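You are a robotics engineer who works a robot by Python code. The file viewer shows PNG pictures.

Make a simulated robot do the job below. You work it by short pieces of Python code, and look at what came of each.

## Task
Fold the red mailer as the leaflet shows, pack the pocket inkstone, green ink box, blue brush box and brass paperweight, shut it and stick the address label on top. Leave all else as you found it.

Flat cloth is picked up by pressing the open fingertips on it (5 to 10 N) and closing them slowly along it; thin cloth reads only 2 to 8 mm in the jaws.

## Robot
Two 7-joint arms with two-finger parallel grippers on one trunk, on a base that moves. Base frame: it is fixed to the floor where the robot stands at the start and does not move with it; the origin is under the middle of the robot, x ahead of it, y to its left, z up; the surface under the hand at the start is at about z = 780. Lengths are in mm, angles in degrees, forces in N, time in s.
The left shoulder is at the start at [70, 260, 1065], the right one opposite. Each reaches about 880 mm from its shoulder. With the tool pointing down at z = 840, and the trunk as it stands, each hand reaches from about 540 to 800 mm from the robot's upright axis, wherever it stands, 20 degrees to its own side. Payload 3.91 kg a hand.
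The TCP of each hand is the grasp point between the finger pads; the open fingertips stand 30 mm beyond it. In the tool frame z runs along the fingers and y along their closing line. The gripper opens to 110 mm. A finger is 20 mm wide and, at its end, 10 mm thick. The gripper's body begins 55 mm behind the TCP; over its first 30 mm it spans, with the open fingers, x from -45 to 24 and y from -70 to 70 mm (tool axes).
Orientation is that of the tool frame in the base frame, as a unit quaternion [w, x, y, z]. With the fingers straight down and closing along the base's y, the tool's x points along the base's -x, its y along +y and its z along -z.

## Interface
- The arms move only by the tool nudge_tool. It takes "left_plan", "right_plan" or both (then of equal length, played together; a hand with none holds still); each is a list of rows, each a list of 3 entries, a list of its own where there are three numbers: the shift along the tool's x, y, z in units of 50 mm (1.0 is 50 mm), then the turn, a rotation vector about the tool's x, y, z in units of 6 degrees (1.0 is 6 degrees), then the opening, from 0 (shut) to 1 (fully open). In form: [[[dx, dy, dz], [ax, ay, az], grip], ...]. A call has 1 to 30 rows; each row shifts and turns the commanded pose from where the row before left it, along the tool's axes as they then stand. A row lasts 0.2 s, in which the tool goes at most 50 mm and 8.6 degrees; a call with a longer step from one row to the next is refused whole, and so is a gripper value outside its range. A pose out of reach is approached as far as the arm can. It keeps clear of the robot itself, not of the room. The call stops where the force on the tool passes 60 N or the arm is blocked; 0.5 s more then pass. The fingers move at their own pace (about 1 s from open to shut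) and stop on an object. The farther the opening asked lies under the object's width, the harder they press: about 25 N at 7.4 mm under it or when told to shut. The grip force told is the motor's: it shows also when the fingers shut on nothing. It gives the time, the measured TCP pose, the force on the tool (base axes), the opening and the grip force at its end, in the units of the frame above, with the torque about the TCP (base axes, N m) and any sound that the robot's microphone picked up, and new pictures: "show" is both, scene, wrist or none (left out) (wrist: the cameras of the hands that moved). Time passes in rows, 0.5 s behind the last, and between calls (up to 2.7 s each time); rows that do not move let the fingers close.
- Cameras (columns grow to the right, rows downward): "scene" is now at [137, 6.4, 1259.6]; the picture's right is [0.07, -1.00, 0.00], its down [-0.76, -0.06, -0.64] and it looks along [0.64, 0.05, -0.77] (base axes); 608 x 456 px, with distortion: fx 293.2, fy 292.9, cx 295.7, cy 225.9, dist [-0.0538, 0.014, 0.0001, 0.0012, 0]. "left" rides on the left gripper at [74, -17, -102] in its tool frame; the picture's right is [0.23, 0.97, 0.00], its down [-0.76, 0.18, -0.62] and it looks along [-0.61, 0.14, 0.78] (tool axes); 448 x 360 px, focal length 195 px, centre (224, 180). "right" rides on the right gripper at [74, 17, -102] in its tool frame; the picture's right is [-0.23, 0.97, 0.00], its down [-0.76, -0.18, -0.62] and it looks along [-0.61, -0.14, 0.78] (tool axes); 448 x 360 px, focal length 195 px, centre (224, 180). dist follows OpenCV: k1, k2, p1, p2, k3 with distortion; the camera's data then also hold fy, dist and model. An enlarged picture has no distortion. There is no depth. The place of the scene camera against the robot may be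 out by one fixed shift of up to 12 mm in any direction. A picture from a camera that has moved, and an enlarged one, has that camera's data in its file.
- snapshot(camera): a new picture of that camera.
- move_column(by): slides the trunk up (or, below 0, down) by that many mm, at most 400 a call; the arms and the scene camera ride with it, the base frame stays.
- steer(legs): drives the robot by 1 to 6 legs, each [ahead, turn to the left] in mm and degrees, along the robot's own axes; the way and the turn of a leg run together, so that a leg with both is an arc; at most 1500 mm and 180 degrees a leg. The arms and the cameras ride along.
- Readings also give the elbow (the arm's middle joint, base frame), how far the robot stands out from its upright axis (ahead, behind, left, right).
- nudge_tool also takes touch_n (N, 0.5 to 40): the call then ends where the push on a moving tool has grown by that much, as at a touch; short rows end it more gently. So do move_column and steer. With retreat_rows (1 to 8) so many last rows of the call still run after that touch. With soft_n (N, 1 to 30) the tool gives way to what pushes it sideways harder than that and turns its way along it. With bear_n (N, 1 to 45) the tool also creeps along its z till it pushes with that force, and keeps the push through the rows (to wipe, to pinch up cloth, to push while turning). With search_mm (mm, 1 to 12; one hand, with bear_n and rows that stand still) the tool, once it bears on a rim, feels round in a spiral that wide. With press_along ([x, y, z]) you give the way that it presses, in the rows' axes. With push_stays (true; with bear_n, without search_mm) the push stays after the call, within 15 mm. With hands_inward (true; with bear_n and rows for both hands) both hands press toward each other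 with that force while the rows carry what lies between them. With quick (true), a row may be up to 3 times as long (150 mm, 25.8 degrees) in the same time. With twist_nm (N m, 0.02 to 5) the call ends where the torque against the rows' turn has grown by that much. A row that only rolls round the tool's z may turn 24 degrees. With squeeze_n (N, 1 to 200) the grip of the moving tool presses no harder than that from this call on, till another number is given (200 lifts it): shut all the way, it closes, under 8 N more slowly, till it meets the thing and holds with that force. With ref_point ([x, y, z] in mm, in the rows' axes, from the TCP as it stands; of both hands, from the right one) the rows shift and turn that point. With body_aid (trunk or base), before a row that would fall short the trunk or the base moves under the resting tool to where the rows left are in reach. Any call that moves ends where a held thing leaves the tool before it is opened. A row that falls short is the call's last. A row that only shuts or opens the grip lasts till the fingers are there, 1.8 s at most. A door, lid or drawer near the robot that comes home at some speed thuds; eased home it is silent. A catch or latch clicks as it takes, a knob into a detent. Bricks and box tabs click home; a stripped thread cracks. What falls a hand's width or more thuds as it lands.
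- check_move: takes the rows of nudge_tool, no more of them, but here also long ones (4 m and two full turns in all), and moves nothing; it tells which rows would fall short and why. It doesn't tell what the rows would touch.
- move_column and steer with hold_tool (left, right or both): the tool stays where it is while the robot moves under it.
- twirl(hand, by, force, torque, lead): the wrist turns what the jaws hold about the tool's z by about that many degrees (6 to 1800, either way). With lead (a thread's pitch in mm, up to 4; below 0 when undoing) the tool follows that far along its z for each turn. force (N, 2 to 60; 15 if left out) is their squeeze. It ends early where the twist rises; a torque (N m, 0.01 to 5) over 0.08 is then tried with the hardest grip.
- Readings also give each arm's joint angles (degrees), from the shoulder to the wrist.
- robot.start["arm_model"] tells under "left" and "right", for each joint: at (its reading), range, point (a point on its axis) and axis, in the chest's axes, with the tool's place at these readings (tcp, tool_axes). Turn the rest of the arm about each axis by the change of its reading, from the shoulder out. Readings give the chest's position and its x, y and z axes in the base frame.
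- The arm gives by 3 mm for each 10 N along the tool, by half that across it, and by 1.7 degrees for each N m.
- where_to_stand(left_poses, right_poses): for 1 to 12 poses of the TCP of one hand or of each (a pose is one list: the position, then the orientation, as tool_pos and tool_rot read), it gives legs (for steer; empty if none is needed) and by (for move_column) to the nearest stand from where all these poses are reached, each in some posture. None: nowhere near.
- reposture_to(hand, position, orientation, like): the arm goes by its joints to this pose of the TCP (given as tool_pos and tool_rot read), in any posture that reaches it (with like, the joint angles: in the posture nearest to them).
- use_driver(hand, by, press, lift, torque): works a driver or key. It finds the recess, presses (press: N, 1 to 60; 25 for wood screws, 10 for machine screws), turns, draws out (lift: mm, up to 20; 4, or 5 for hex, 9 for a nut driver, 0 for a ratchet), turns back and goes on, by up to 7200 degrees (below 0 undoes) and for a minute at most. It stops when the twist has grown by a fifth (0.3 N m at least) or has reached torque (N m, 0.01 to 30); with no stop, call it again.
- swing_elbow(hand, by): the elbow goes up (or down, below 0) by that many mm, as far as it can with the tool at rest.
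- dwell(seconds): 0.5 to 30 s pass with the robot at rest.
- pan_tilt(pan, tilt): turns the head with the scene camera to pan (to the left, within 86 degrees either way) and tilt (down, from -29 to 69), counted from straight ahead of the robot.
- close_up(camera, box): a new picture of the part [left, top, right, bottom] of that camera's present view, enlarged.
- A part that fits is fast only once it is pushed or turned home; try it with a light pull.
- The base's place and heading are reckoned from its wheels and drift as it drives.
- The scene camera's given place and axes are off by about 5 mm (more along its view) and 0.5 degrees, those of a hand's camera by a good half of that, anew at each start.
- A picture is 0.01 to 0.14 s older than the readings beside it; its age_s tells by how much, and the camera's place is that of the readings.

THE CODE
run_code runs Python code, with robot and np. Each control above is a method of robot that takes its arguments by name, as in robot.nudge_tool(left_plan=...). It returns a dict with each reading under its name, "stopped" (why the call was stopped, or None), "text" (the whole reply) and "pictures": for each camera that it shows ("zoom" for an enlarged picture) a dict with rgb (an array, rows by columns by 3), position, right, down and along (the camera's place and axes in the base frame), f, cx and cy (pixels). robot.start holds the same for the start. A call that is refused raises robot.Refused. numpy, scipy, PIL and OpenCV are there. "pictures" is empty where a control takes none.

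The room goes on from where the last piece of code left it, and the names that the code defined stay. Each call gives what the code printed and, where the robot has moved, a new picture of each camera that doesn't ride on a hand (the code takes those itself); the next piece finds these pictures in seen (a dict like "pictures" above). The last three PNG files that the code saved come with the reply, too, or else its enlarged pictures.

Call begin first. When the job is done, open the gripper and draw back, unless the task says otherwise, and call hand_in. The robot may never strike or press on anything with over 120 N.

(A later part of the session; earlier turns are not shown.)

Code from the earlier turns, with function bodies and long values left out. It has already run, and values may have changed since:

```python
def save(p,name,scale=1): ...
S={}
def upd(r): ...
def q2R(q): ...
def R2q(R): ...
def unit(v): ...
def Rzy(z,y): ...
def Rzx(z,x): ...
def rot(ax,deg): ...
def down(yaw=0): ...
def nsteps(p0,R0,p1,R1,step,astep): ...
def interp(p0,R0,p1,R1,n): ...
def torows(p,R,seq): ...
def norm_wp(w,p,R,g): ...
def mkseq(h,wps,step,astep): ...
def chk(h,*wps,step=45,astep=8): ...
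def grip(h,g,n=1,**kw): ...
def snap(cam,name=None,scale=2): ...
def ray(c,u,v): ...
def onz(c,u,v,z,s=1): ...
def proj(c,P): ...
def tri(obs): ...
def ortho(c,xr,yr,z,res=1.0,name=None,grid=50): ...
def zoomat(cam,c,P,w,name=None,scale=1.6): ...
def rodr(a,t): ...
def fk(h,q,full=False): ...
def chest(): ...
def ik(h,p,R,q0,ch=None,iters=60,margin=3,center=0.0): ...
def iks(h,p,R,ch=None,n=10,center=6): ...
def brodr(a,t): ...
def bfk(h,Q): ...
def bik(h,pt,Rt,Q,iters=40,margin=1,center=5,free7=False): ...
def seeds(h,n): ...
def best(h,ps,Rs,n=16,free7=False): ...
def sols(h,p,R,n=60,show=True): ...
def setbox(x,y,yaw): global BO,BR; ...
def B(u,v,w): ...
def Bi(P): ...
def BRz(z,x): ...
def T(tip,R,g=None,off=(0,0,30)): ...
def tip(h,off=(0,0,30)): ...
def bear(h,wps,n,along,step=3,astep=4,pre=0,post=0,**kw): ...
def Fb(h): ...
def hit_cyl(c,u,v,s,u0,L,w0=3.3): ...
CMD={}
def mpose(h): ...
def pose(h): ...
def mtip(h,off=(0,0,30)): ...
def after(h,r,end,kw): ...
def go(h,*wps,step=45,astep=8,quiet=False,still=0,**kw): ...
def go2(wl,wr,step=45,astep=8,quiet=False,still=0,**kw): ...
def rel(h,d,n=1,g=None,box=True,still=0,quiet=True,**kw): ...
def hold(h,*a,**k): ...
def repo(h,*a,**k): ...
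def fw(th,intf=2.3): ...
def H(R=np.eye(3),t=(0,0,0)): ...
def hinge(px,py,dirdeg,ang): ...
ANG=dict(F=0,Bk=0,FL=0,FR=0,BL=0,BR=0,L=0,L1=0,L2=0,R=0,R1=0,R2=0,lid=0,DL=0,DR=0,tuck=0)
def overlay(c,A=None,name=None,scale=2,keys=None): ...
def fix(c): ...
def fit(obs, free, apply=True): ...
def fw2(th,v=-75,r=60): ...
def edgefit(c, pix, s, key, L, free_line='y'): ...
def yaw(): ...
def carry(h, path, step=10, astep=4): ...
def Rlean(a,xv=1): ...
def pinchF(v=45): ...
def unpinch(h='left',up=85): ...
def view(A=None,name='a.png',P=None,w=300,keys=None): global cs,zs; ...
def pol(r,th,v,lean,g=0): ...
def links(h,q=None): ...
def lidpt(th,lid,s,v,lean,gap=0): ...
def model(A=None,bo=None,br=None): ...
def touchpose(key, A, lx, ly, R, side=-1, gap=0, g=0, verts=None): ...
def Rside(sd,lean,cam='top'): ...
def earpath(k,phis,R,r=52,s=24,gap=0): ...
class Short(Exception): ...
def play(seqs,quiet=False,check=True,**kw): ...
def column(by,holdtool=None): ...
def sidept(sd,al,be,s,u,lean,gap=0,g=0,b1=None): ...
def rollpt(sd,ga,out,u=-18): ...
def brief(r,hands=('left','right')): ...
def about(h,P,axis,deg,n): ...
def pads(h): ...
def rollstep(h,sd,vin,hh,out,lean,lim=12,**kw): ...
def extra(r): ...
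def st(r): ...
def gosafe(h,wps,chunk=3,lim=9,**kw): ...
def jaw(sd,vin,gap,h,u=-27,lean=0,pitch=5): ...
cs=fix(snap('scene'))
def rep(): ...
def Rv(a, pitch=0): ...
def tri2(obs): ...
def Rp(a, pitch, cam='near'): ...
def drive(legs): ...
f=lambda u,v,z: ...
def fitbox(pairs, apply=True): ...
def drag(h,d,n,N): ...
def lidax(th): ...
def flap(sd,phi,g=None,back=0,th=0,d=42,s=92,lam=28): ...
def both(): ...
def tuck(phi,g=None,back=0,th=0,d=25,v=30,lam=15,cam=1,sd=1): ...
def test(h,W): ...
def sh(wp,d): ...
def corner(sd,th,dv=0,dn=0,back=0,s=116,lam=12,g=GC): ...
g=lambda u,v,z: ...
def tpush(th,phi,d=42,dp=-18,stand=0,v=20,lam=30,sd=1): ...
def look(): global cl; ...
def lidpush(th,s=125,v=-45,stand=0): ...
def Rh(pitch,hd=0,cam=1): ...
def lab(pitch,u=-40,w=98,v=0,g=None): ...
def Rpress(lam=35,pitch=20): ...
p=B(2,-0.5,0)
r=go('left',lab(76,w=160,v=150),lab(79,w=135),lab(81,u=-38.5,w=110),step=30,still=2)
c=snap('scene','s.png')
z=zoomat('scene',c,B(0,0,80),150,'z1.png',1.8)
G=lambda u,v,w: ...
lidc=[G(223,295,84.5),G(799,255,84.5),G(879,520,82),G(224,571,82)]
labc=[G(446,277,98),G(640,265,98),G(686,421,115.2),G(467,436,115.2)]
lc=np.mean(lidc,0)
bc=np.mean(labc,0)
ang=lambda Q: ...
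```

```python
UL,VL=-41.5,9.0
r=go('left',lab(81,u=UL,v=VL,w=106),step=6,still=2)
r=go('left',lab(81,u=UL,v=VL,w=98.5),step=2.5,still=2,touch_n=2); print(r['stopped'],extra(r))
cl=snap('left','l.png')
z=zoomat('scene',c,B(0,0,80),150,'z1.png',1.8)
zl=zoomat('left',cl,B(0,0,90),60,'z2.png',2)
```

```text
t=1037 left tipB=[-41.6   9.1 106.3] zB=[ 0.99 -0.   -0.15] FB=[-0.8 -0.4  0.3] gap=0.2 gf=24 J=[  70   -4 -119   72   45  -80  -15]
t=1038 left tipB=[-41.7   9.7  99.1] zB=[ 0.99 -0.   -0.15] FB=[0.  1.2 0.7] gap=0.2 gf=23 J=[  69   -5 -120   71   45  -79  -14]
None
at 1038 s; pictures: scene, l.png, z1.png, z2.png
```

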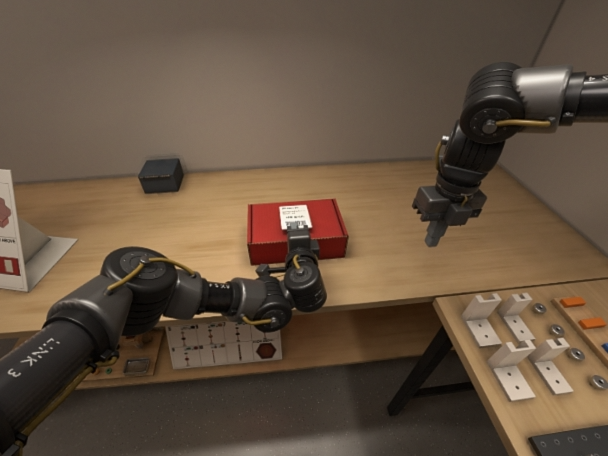

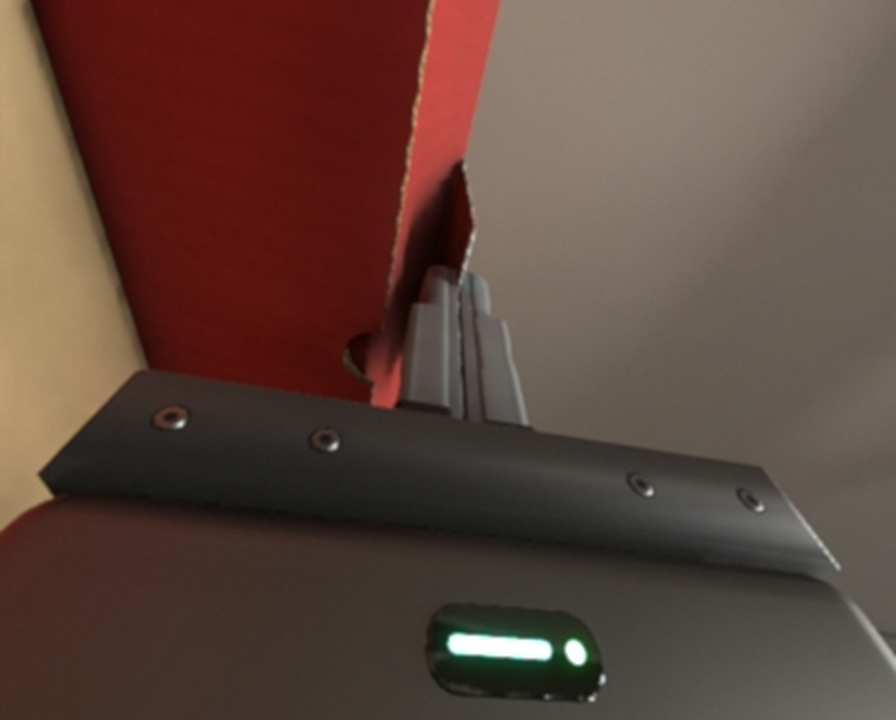

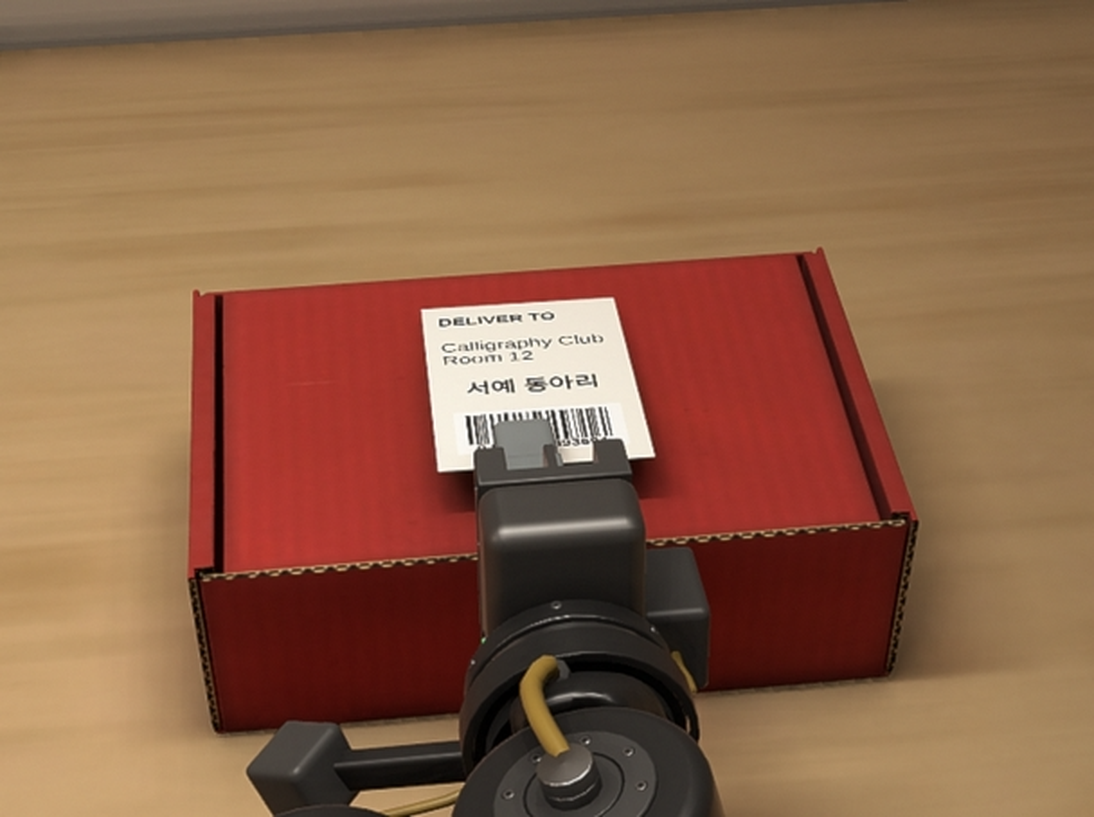

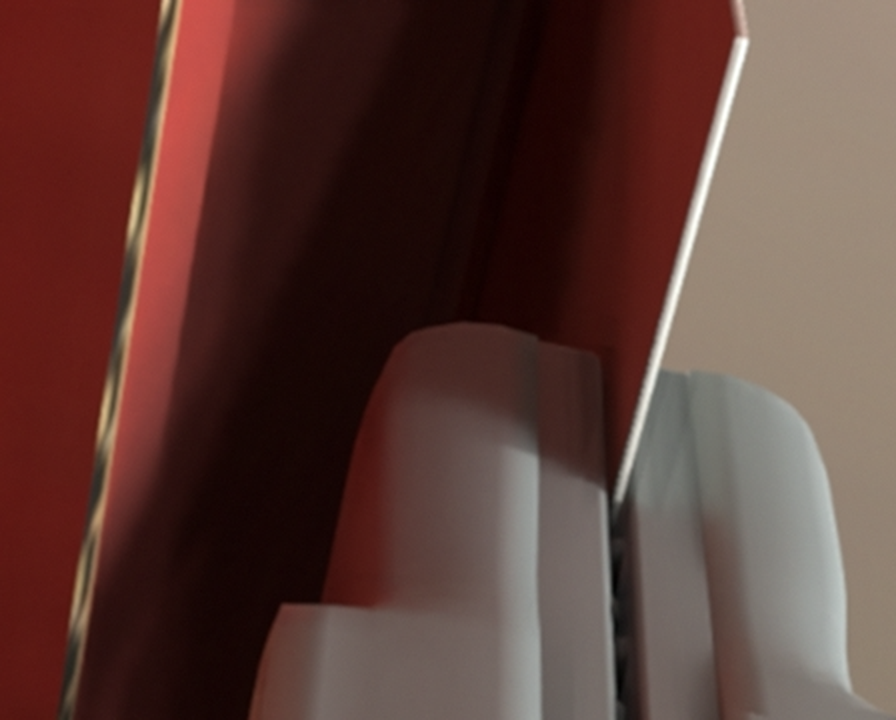

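```python
r=go('left',lab(81,u=UL,v=VL,w=100,g=7/110),still=4); print(extra(r))
z=zoomat('scene',c,B(0,0,80),150,'z1.png',1.8)
r=go('left',lab(81,u=UL-10,v=VL,w=100.5,g=7/110),step=10,still=2); print(extra(r))
z2=zoomat('scene',c,B(0,0,80),150,'z2.png',1.8)
cl=snap('left','l.png')
```

```text
t=1039 left tipB=[-40.6   8.9  98.5] zB=[ 0.99 -0.   -0.16] FB=[ 0.1  0.1 -0.7] gap=8.1 gf=0 J=[  69   -4 -119   72   45  -79  -15]

t=1040 left tipB=[-52.4  10.2 101.6] zB=[ 0.99 -0.   -0.16] FB=[ 0.4  0.6 -0.5] gap=8.1 gf=0 J=[  70   -5 -122   74   47  -82  -15]
at 1040 s; pictures: scene, z1.png, z2.png, l.png
```

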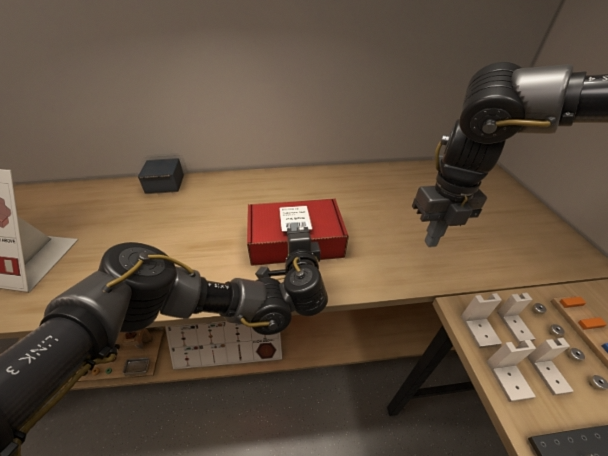

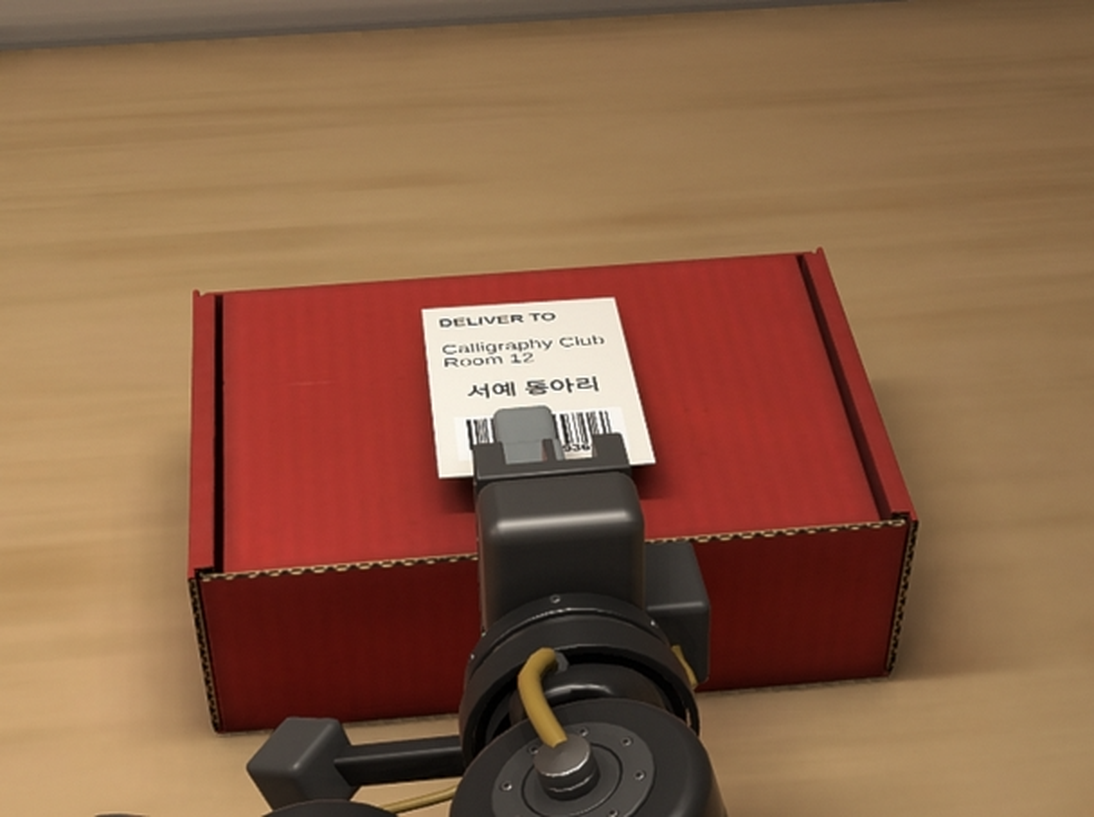

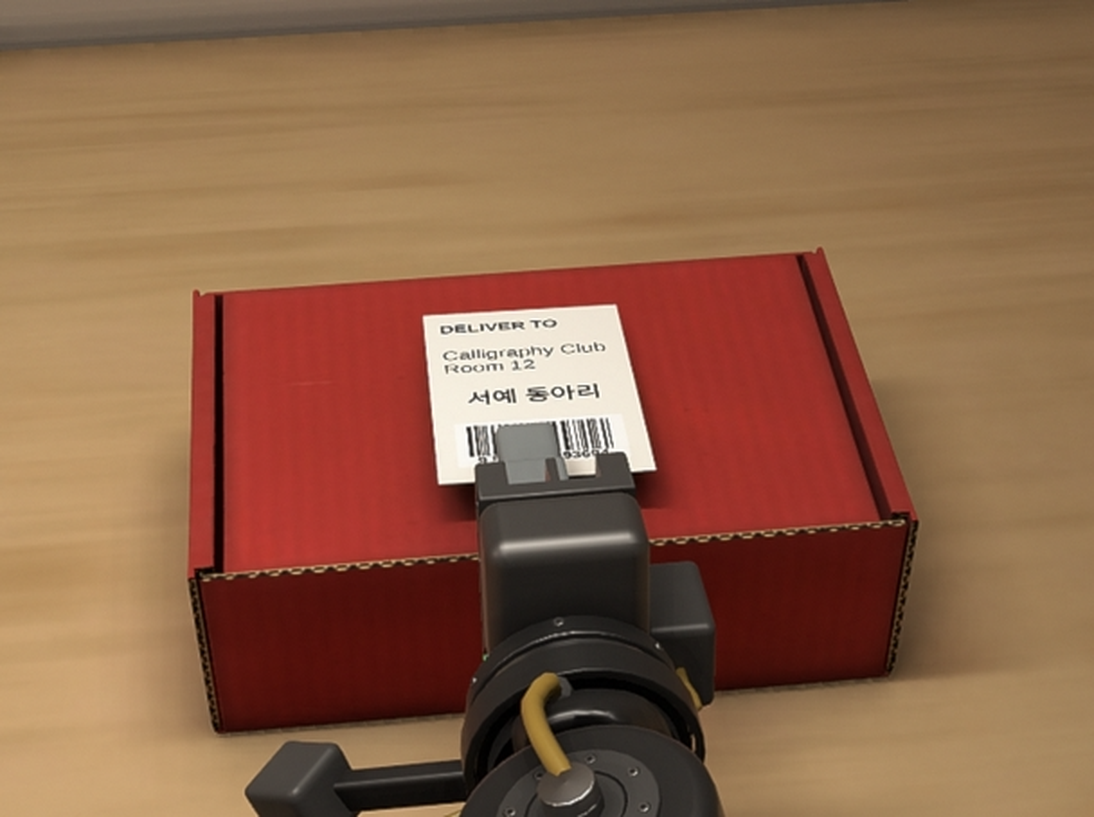

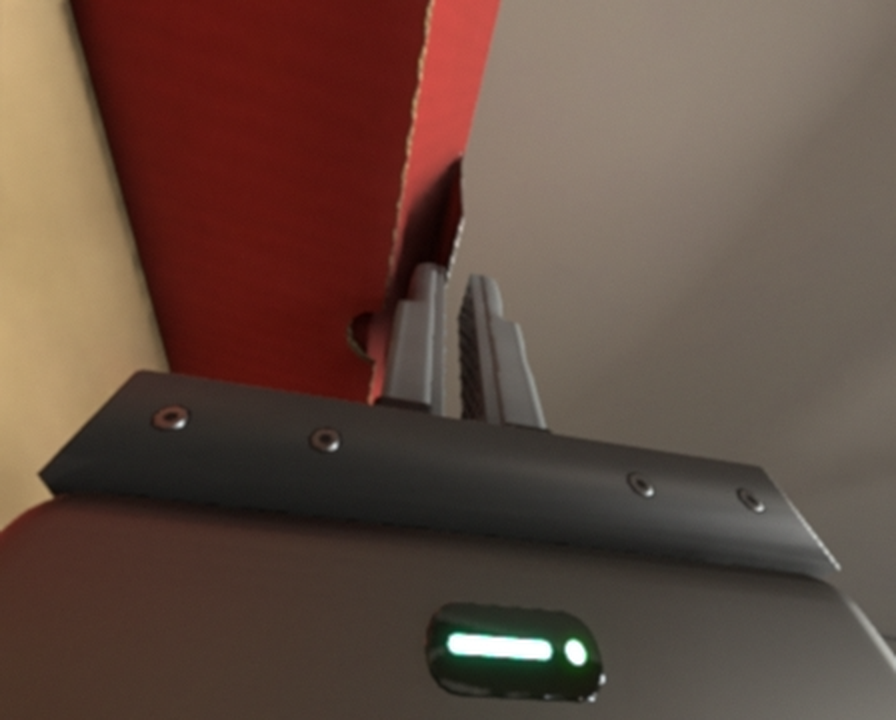

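```python
r=go('left',lab(81,u=UL-10,v=VL,w=100.5,g=0),still=3,quiet=True)
r=go('left',lab(81,u=UL-2,v=VL,w=100.5,g=0),step=4,still=1,quiet=True); print(Bi(mtip('left')),Fb('left'))
r=go('left',lab(81,u=UL-2,v=VL,w=100,g=7/110),still=3,quiet=True)
z=zoomat('scene',c,B(0,0,80),150,'z1.png',1.8)
r=go('left',lab(81,u=UL-45,v=VL,w=103,g=7/110),step=49,still=3); print(extra(r))
r=go('left',lab(76,u=-80,v=120,w=160,g=7/110),step=40,still=1)
z2=zoomat('scene',c,B(0,0,80),150,'z2.png',1.8)
cl=snap('left','l.png')
```

```text
[-44.77   9.67  99.69] [ 0.29 -0.5   1.  ]
t=1044 left tipB=[-85.2   7.6 103.6] zB=[ 0.99 -0.   -0.15] FB=[-0.3  0.  -0.2] gap=7.8 gf=0 J=[  75   -8 -131   80   54  -91  -13]

t=1046 left tipB=[-81.1 118.8 161. ] zB=[ 0.97  0.   -0.24] FB=[-0.6  0.1  0.3] gap=7.8 gf=0 J=[  86   10 -131  104   56  -92  -15]
at 1045 s; pictures: scene, z1.png, z2.png, l.png
```

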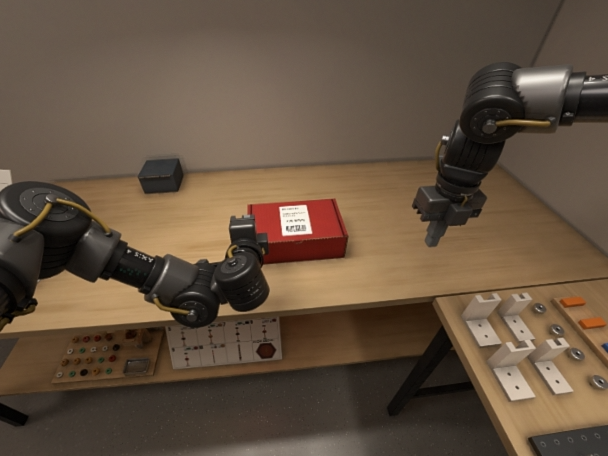

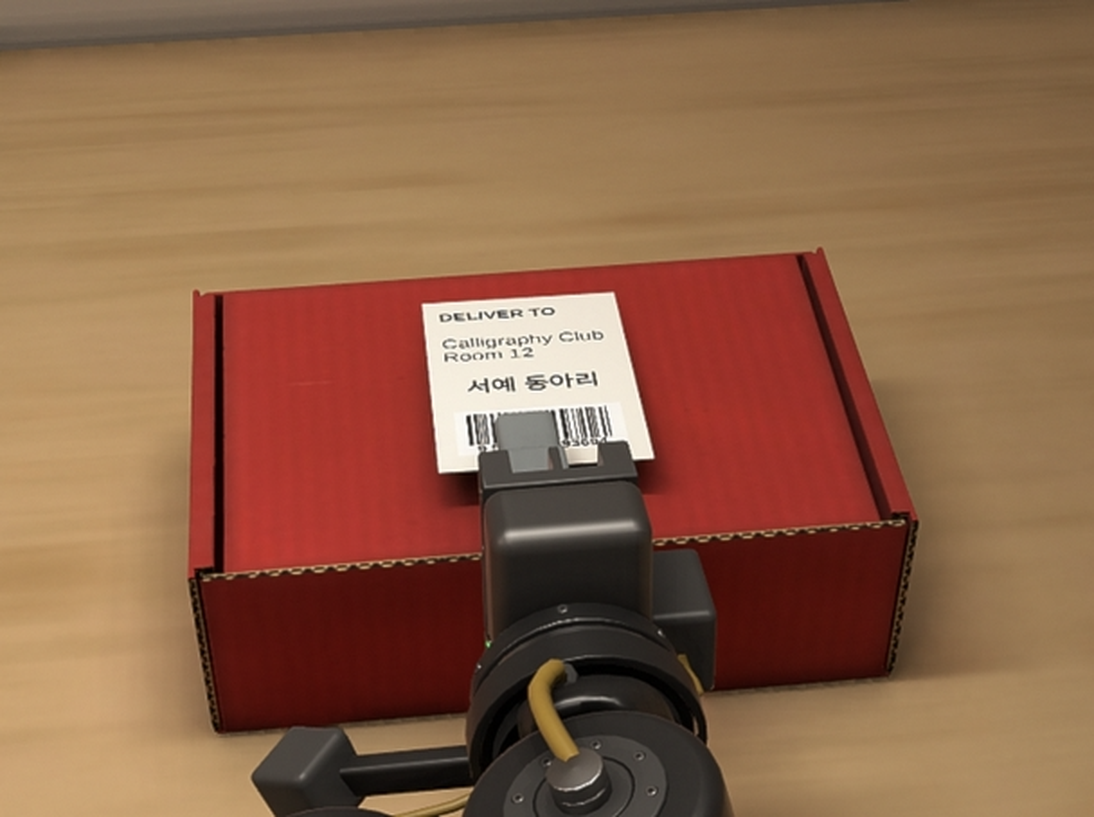

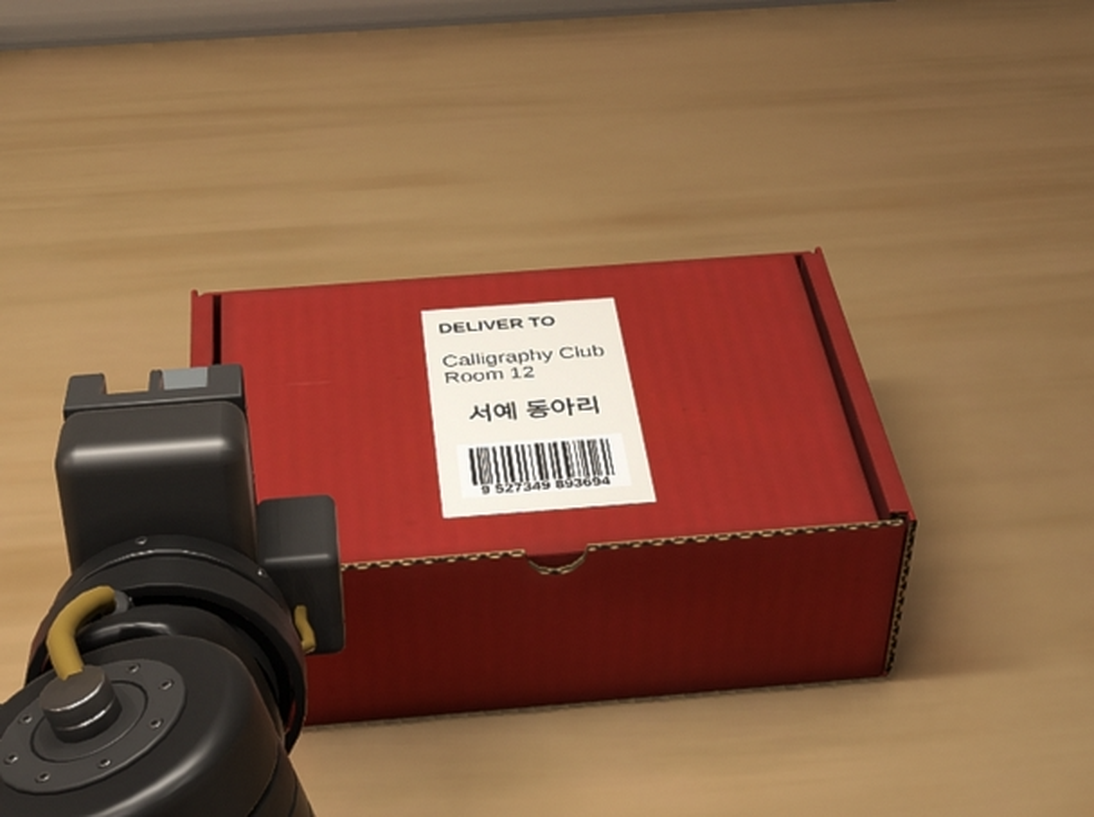

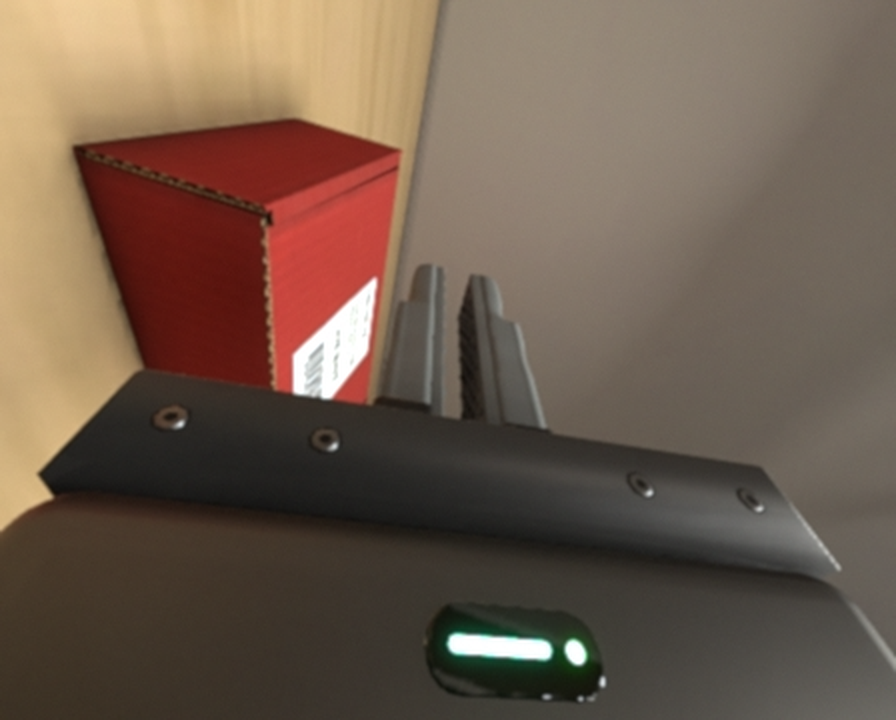

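```python
r=go('left',T(B(-60,300,190),Rh(55,-10),0.5),step=40,quiet=True)
r=drive([[150,0]])
r=robot.pan_tilt(pan=-5,tilt=50); upd(r)
c=snap('scene','s.png'); view(ANG,'a.png',B(0,0,60),170)
R0b=Rv(yaw())
r=go('right',T(B(0,-150,150),R0b,0),T(B(0,0,125),R0b,0),step=40,still=2)
cr=snap('right','r.png'); ortho(cr,(BO[0]-110,BO[0]+110),(BO[1]-140,BO[1]+140),863.5,0.3,'o.png',grid=20); print(BO)
```

```text
None [-57.5, -226.0, -0.6] 
t=1054 right tipB=[ -0.2   2.1 124.4] zB=[-0.   -0.01 -1.  ] FB=[ 0.2 -0.8 -0.6] gap=0.0 gf=14 J=[ 105    2 -116   74  -69   21  -19]
[ 530.31 -297.95  780.  ]
at 1054 s; pictures: scene, a.png, r.png, o.png
```

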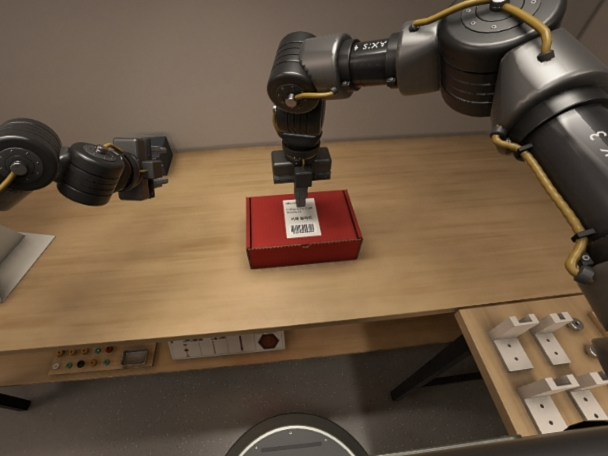

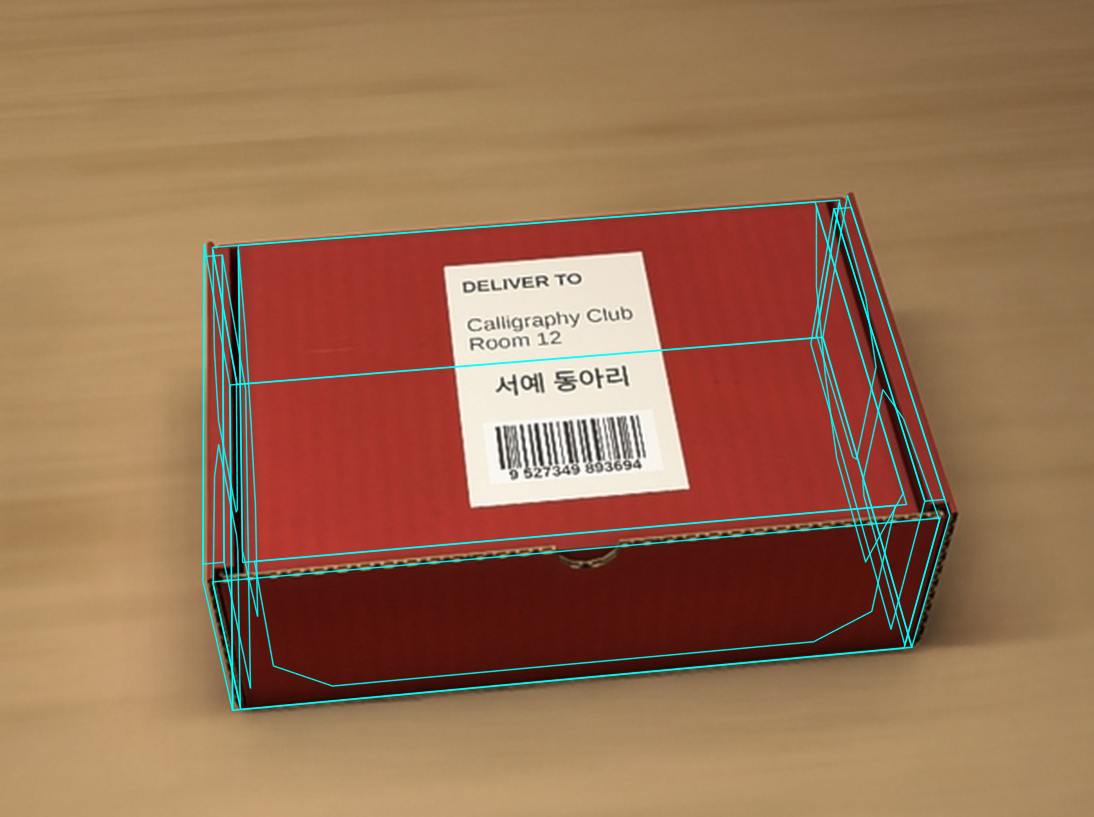

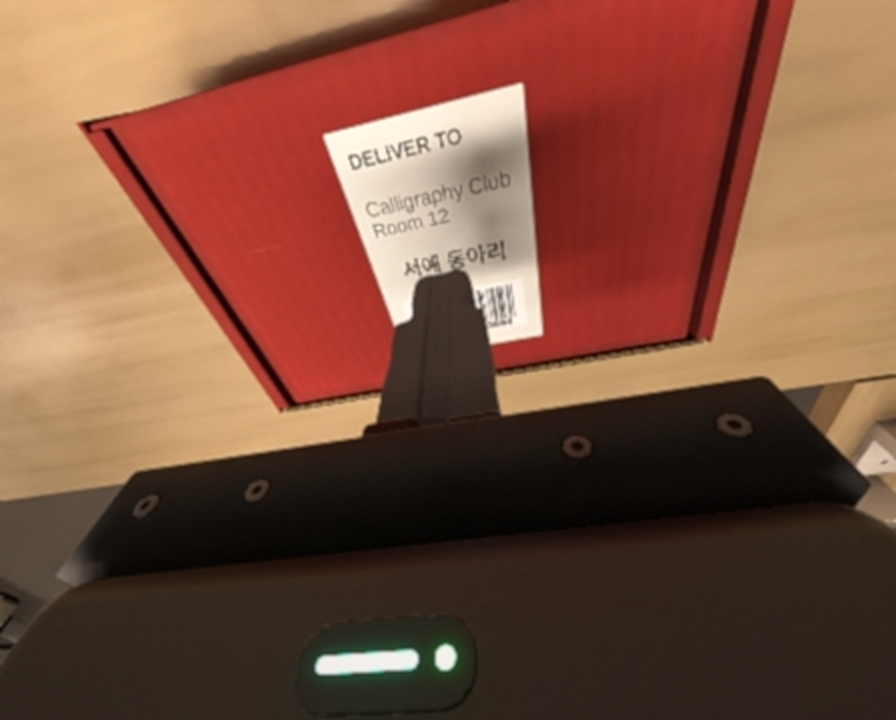

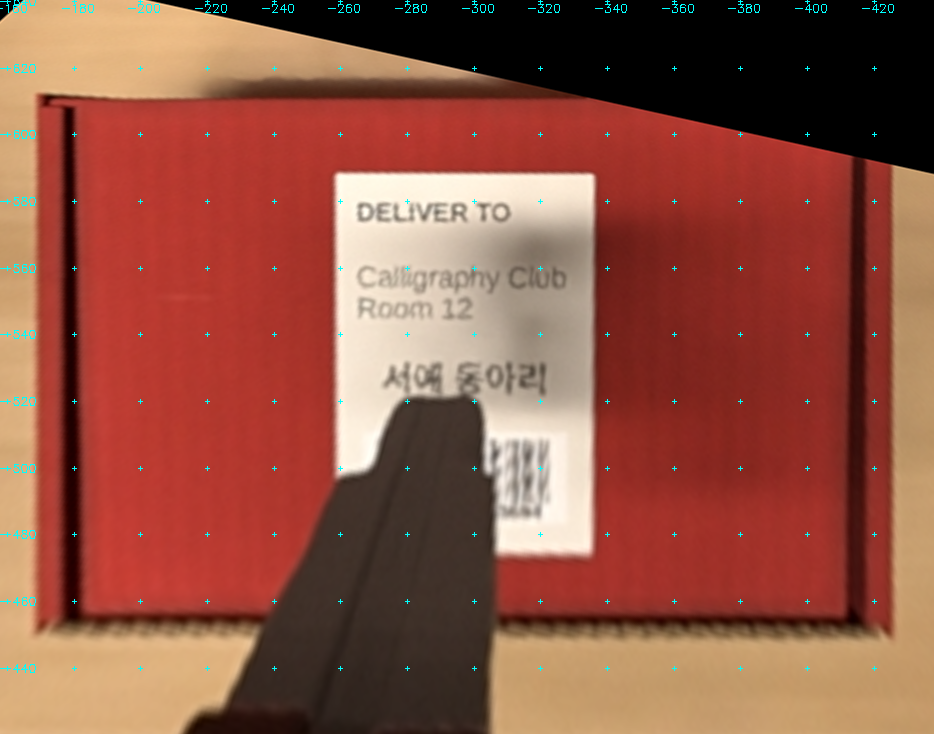

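```python
def press(u,v,N=12):
    r=go('right',T(B(u,v,93),R0b,0),step=30,quiet=True)
    r=go('right',T(B(u,v,78),R0b,0),step=4,touch_n=2,quiet=True)
    r=robot.nudge_tool(right_plan=[[[0,0,0],[0,0,0],0]]*7,bear_n=N); upd(r); CMD.pop('right',None)
    print((u,v),np.round(Bi(mtip('right')),1),np.round(Fb('right'),1),S.get('right_mean force'),extra(r))
    r=go('right',T(B(u,v,94),R0b,0),step=8,quiet=True)
press(1,0.5)
c=snap('scene','s.png'); z=zoomat('scene',c,B(0,0,80),150,'z1.png',1.8)
```

```text
t=1056 right tipB=[ 1.2 -0.3 82.7] zB=[-0.  0. -1.] FB=[0.4 0.4 0.4] gap=0.0 gf=14 J=[ 101    2 -118   73  -67   18  -19]
   stopped in row 4 (right hand): the force on the tool changed by as much as was asked; the commanded pose now lies on the row's line, as far along as the tool got
(1, 0.5) [ 1.1 -0.3 82.3] [-1.2 -0.3 12.7] [-0.53, 0.13, 10.17]
at 1059 s; pictures: scene, s.png, z1.png
```

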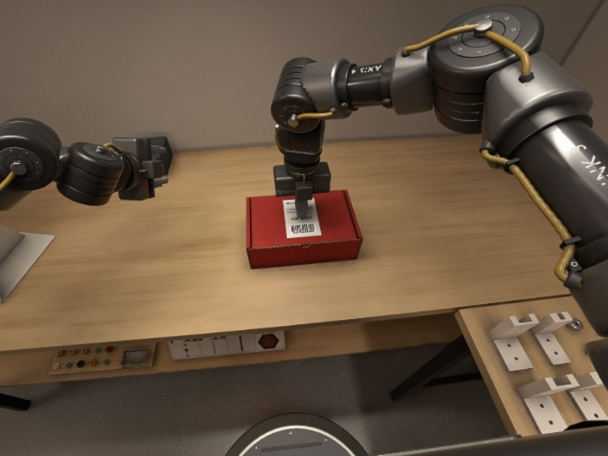

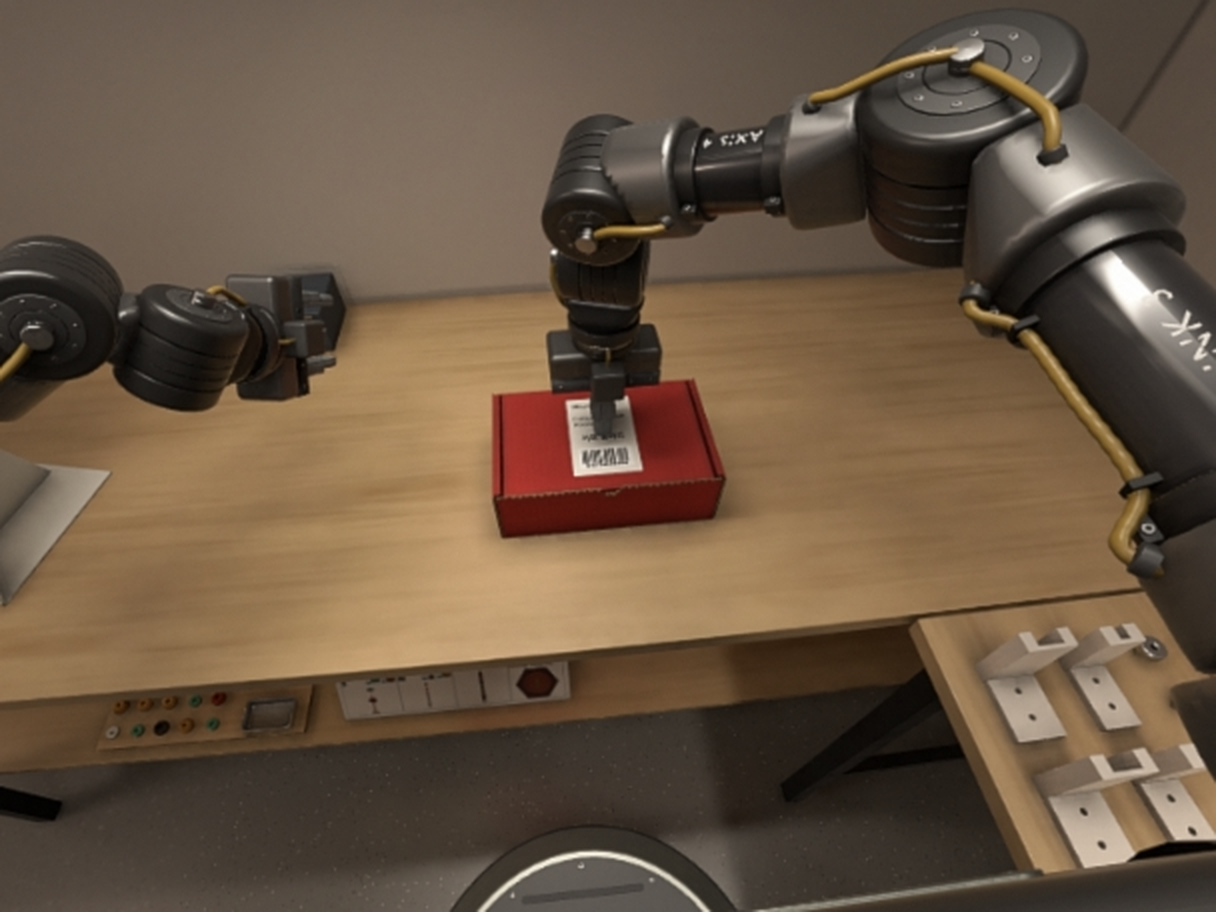

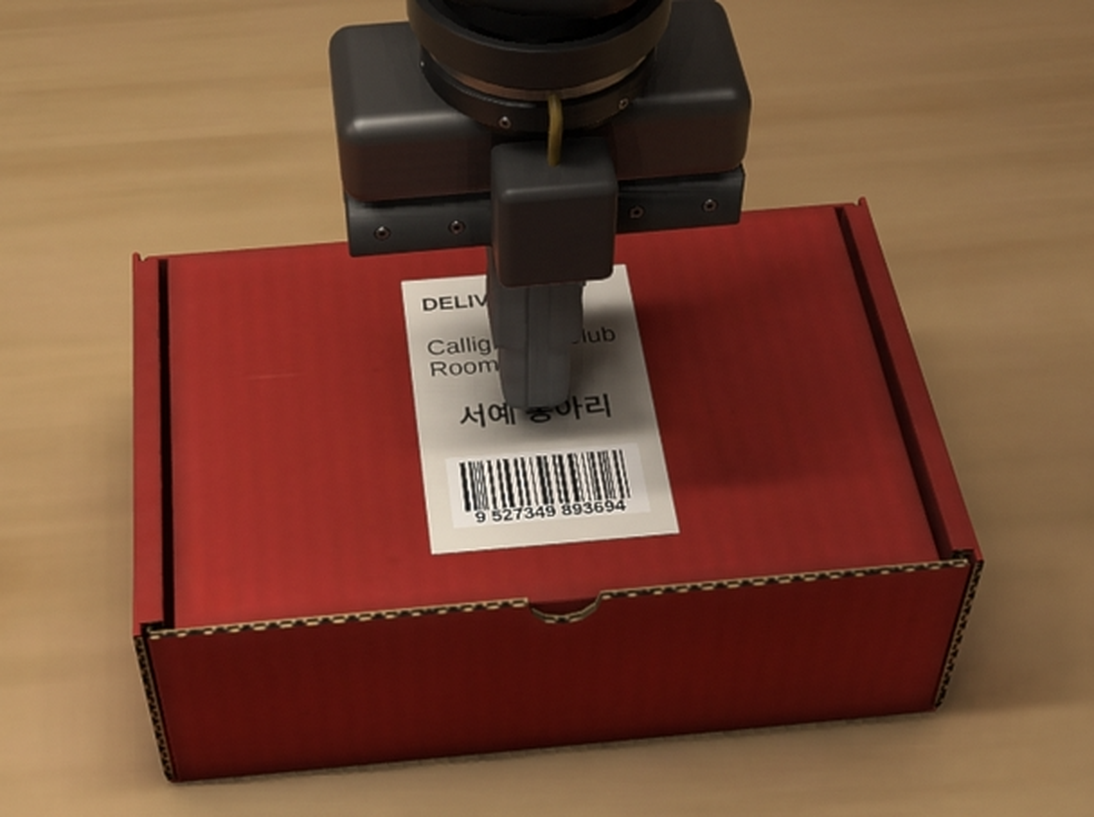

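```python
for u,v in ((44,0.5),(44,24.5),(1,24.5),(-42,24.5),(-42,0.5),(-42,-23.5),(1,-23.5),(44,-23.5)):
    press(u,v)
r=go('right',T(B(0,0,125),R0b,0),step=30,still=2,quiet=True)
cr=snap('right','r.png'); ortho(cr,(BO[0]-110,BO[0]+110),(BO[1]-140,BO[1]+140),863.5,0.3,'o.png',grid=20)
```

```text
t=1061 right tipB=[41.9  0.5 83.3] zB=[-0. -0. -1.] FB=[ 0.6 -0.1  0.8] gap=0.0 gf=14 J=[  99   -4 -123   56  -67   26  -28]
   stopped in row 4 (right hand): the force on the tool changed by as much as was asked; the commanded pose now lies on the row's line, as far along as the tool got
(44, 0.5) [43.2  0.3 82.4] [-1.4 -1.1 12.5] [-1.23, -1.04, 10.51] 
t=1066 right tipB=[42.9 27.2 84. ] zB=[-0.01  0.01 -1.  ] FB=[-0.7  0.4  0.6] gap=0.0 gf=14 J=[  99   -8 -123   51  -67   28  -29]
   stopped in row 4 (right hand): the force on the tool changed by as much as was asked; the commanded pose now lies on the row's line, as far along as the tool got
(44, 24.5) [43.1 25.7 83.5] [-0.7 -1.3 13.7] [-0.49, -0.53, 10.02] 
t=1071 right tipB=[ 1.4 23.2 82.1] zB=[-0.  0. -1.] FB=[0.1 0.3 0.9] gap=0.0 gf=14 J=[ 100   -2 -116   69  -68   18  -20]
   stopped in row 4 (right hand): the force on the tool changed by as much as was asked; the commanded pose now lies on the row's line, as far along as the tool got
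(1, 24.5) [ 1.3 23.3 82.3] [ 0.7 -1.8 12.2] [0.91, -0.87, 10.34] 
t=1076 right tipB=[-41.4  25.6  80.9] zB=[-0.   -0.01 -1.  ] FB=[-0.1 -0.1  0.1] gap=0.0 gf=14 J=[  99    2 -112   82  -70   12  -11]
   stopped in row 4 (right hand): the force on the tool changed by as much as was asked; the commanded pose now lies on the row's line, as far along as the tool got
(-42, 24.5) [-41.3  25.6  80.4] [-0.4  0.3 10.4] [-0.36, 0.05, 10.06] 
t=1080 right tipB=[-42.5  -0.1  80.8] zB=[-0.01 -0.   -1.  ] FB=[-0.2 -0.2  1. ] gap=0.0 gf=14 J=[  99    6 -112   85  -70   12  -12]
   stopped in row 4 (right hand): the force on the tool changed by as much as was asked; the commanded pose now lies on the row's line, as far along as the tool got
(-42, 0.5) [-42.5  -0.1  80.3] [-0.6 -1.4 12.9] [-0.89, -1.18, 10.32] 
t=1085 right tipB=[-42.2 -22.9  81.3] zB=[ 0.  0. -1.] FB=[ 0.1 -0.6  0.4] gap=0.0 gf=14 J=[  99    9 -112   87  -70   10  -13]
   stopped in row 4 (right hand): the force on the tool changed by as much as was asked; the commanded pose now lies on the row's line, as far along as the tool got
(-42, -23.5) [-42.1 -23.4  80.8] [-0.1  0.3 10.6] [-0.55, 0.07, 9.74] 
t=1090 right tipB=[  1.5 -23.6  82.5] zB=[-0.   -0.01 -1.  ] FB=[0.5 0.2 1.1] gap=0.0 gf=14 J=[  99    5 -114   74  -70   15  -22]
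   stopped in row 4 (right hand): the force on the tool changed by as much as was asked; the commanded pose now lies on the row's line, as far along as the tool got
(1, -23.5) [  1.5 -23.6  82. ] [-0.9 -2.  12.4] [-0.97, -1.34, 10.56] 
t=1094 right tipB=[ 42.7 -22.1  83.5] zB=[-0.01  0.   -1.  ] FB=[-0.6  0.2  0.7] gap=0.0 gf=14 J=[  98    0 -118   57  -70   23  -32]
   stopped in row 3 (right hand): the force on the tool changed by as much as was asked; the commanded pose now lies on the row's line, as far along as the tool got
(44, -23.5) [ 43.7 -22.8  82.2] [-1.2 -0.9 11.1] [-1.2, -1.0, 10.25]
at 1098 s; pictures: scene, r.png, o.png
```

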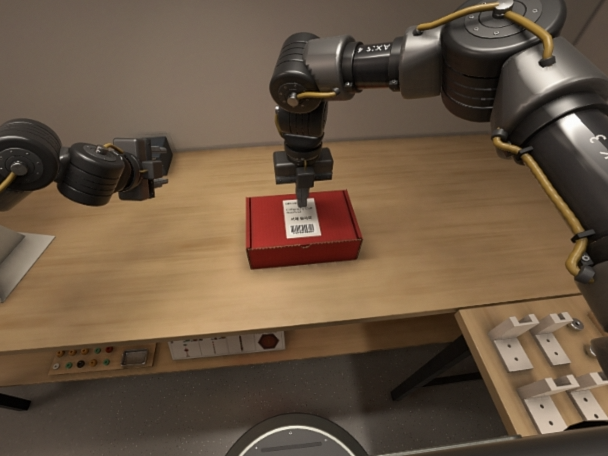

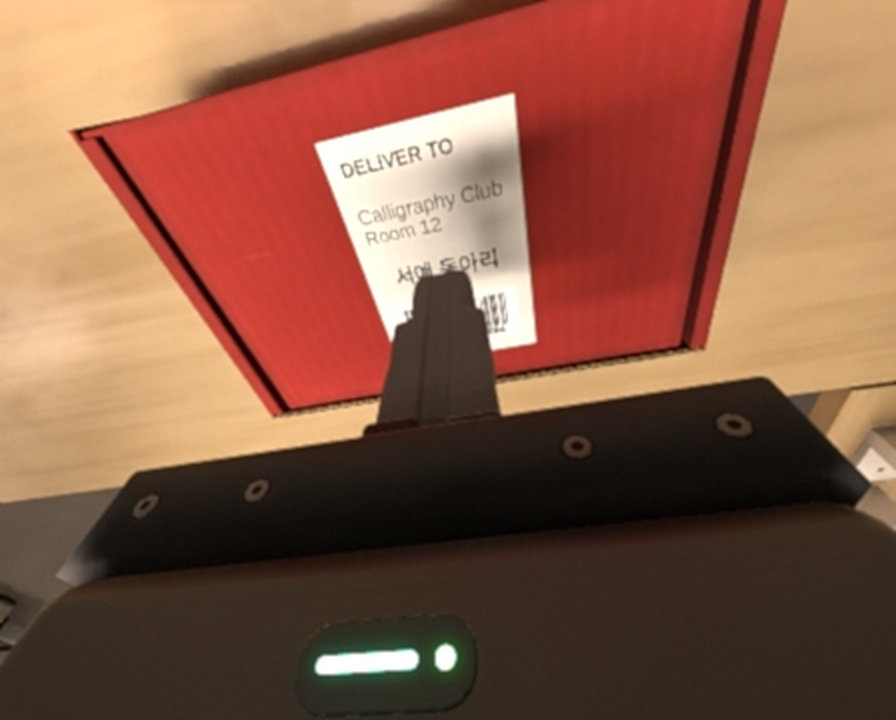

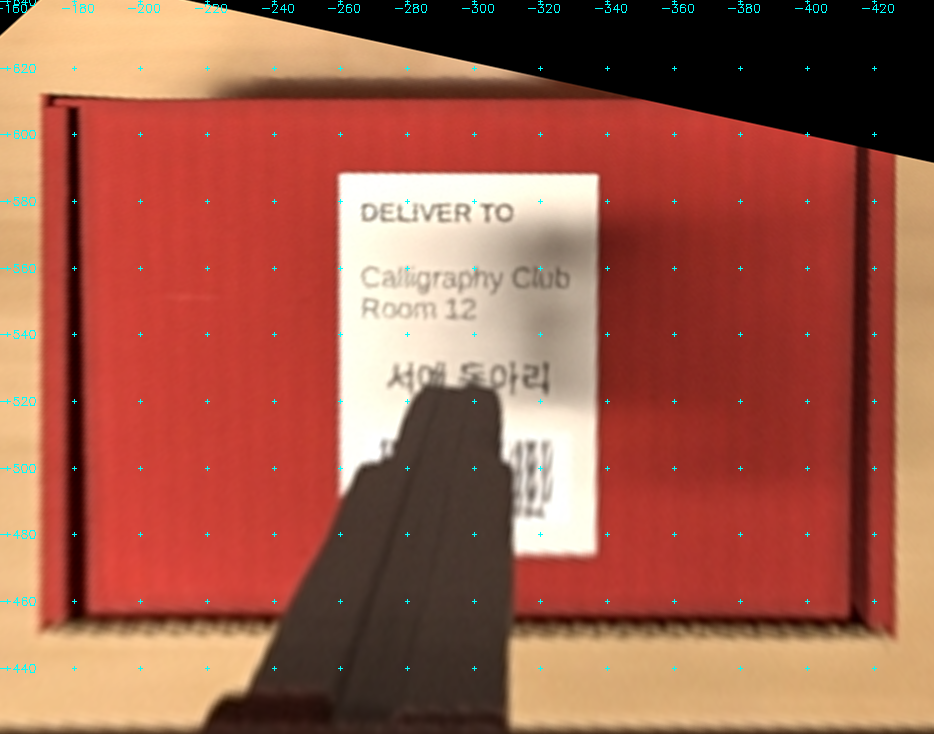

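```python
r=go('right',T(B(1,8,93),R0b,0),step=30,quiet=True)
r=go('right',T(B(1,8,78),R0b,0),step=4,touch_n=2,quiet=True)
r=drag('right',BR@np.array([0,-14,0.]),8,4)
r=go('right',T(B(1,-6,95),R0b,0),T(B(0,0,125),R0b,0),step=15,still=2,quiet=True)
cr=snap('right','r.png'); ortho(cr,(BO[0]-110,BO[0]+110),(BO[1]-140,BO[1]+140),863.5,0.3,'o.png',grid=20)
```

```text
t=1100 right tipB=[ 1.8  7.9 82. ] zB=[ 0. -0. -1.] FB=[ 1.  -0.7  1. ] gap=0.0 gf=14 J=[  99    1 -115   71  -69   17  -20]
   stopped in row 4 (right hand): the force on the tool changed by as much as was asked; the commanded pose now lies on the row's line, as far along as the tool got
None [ 530.  -302.8  862.3] [-0.38  1.6   1.6 ]
at 1104 s; pictures: scene, r.png, o.png
```

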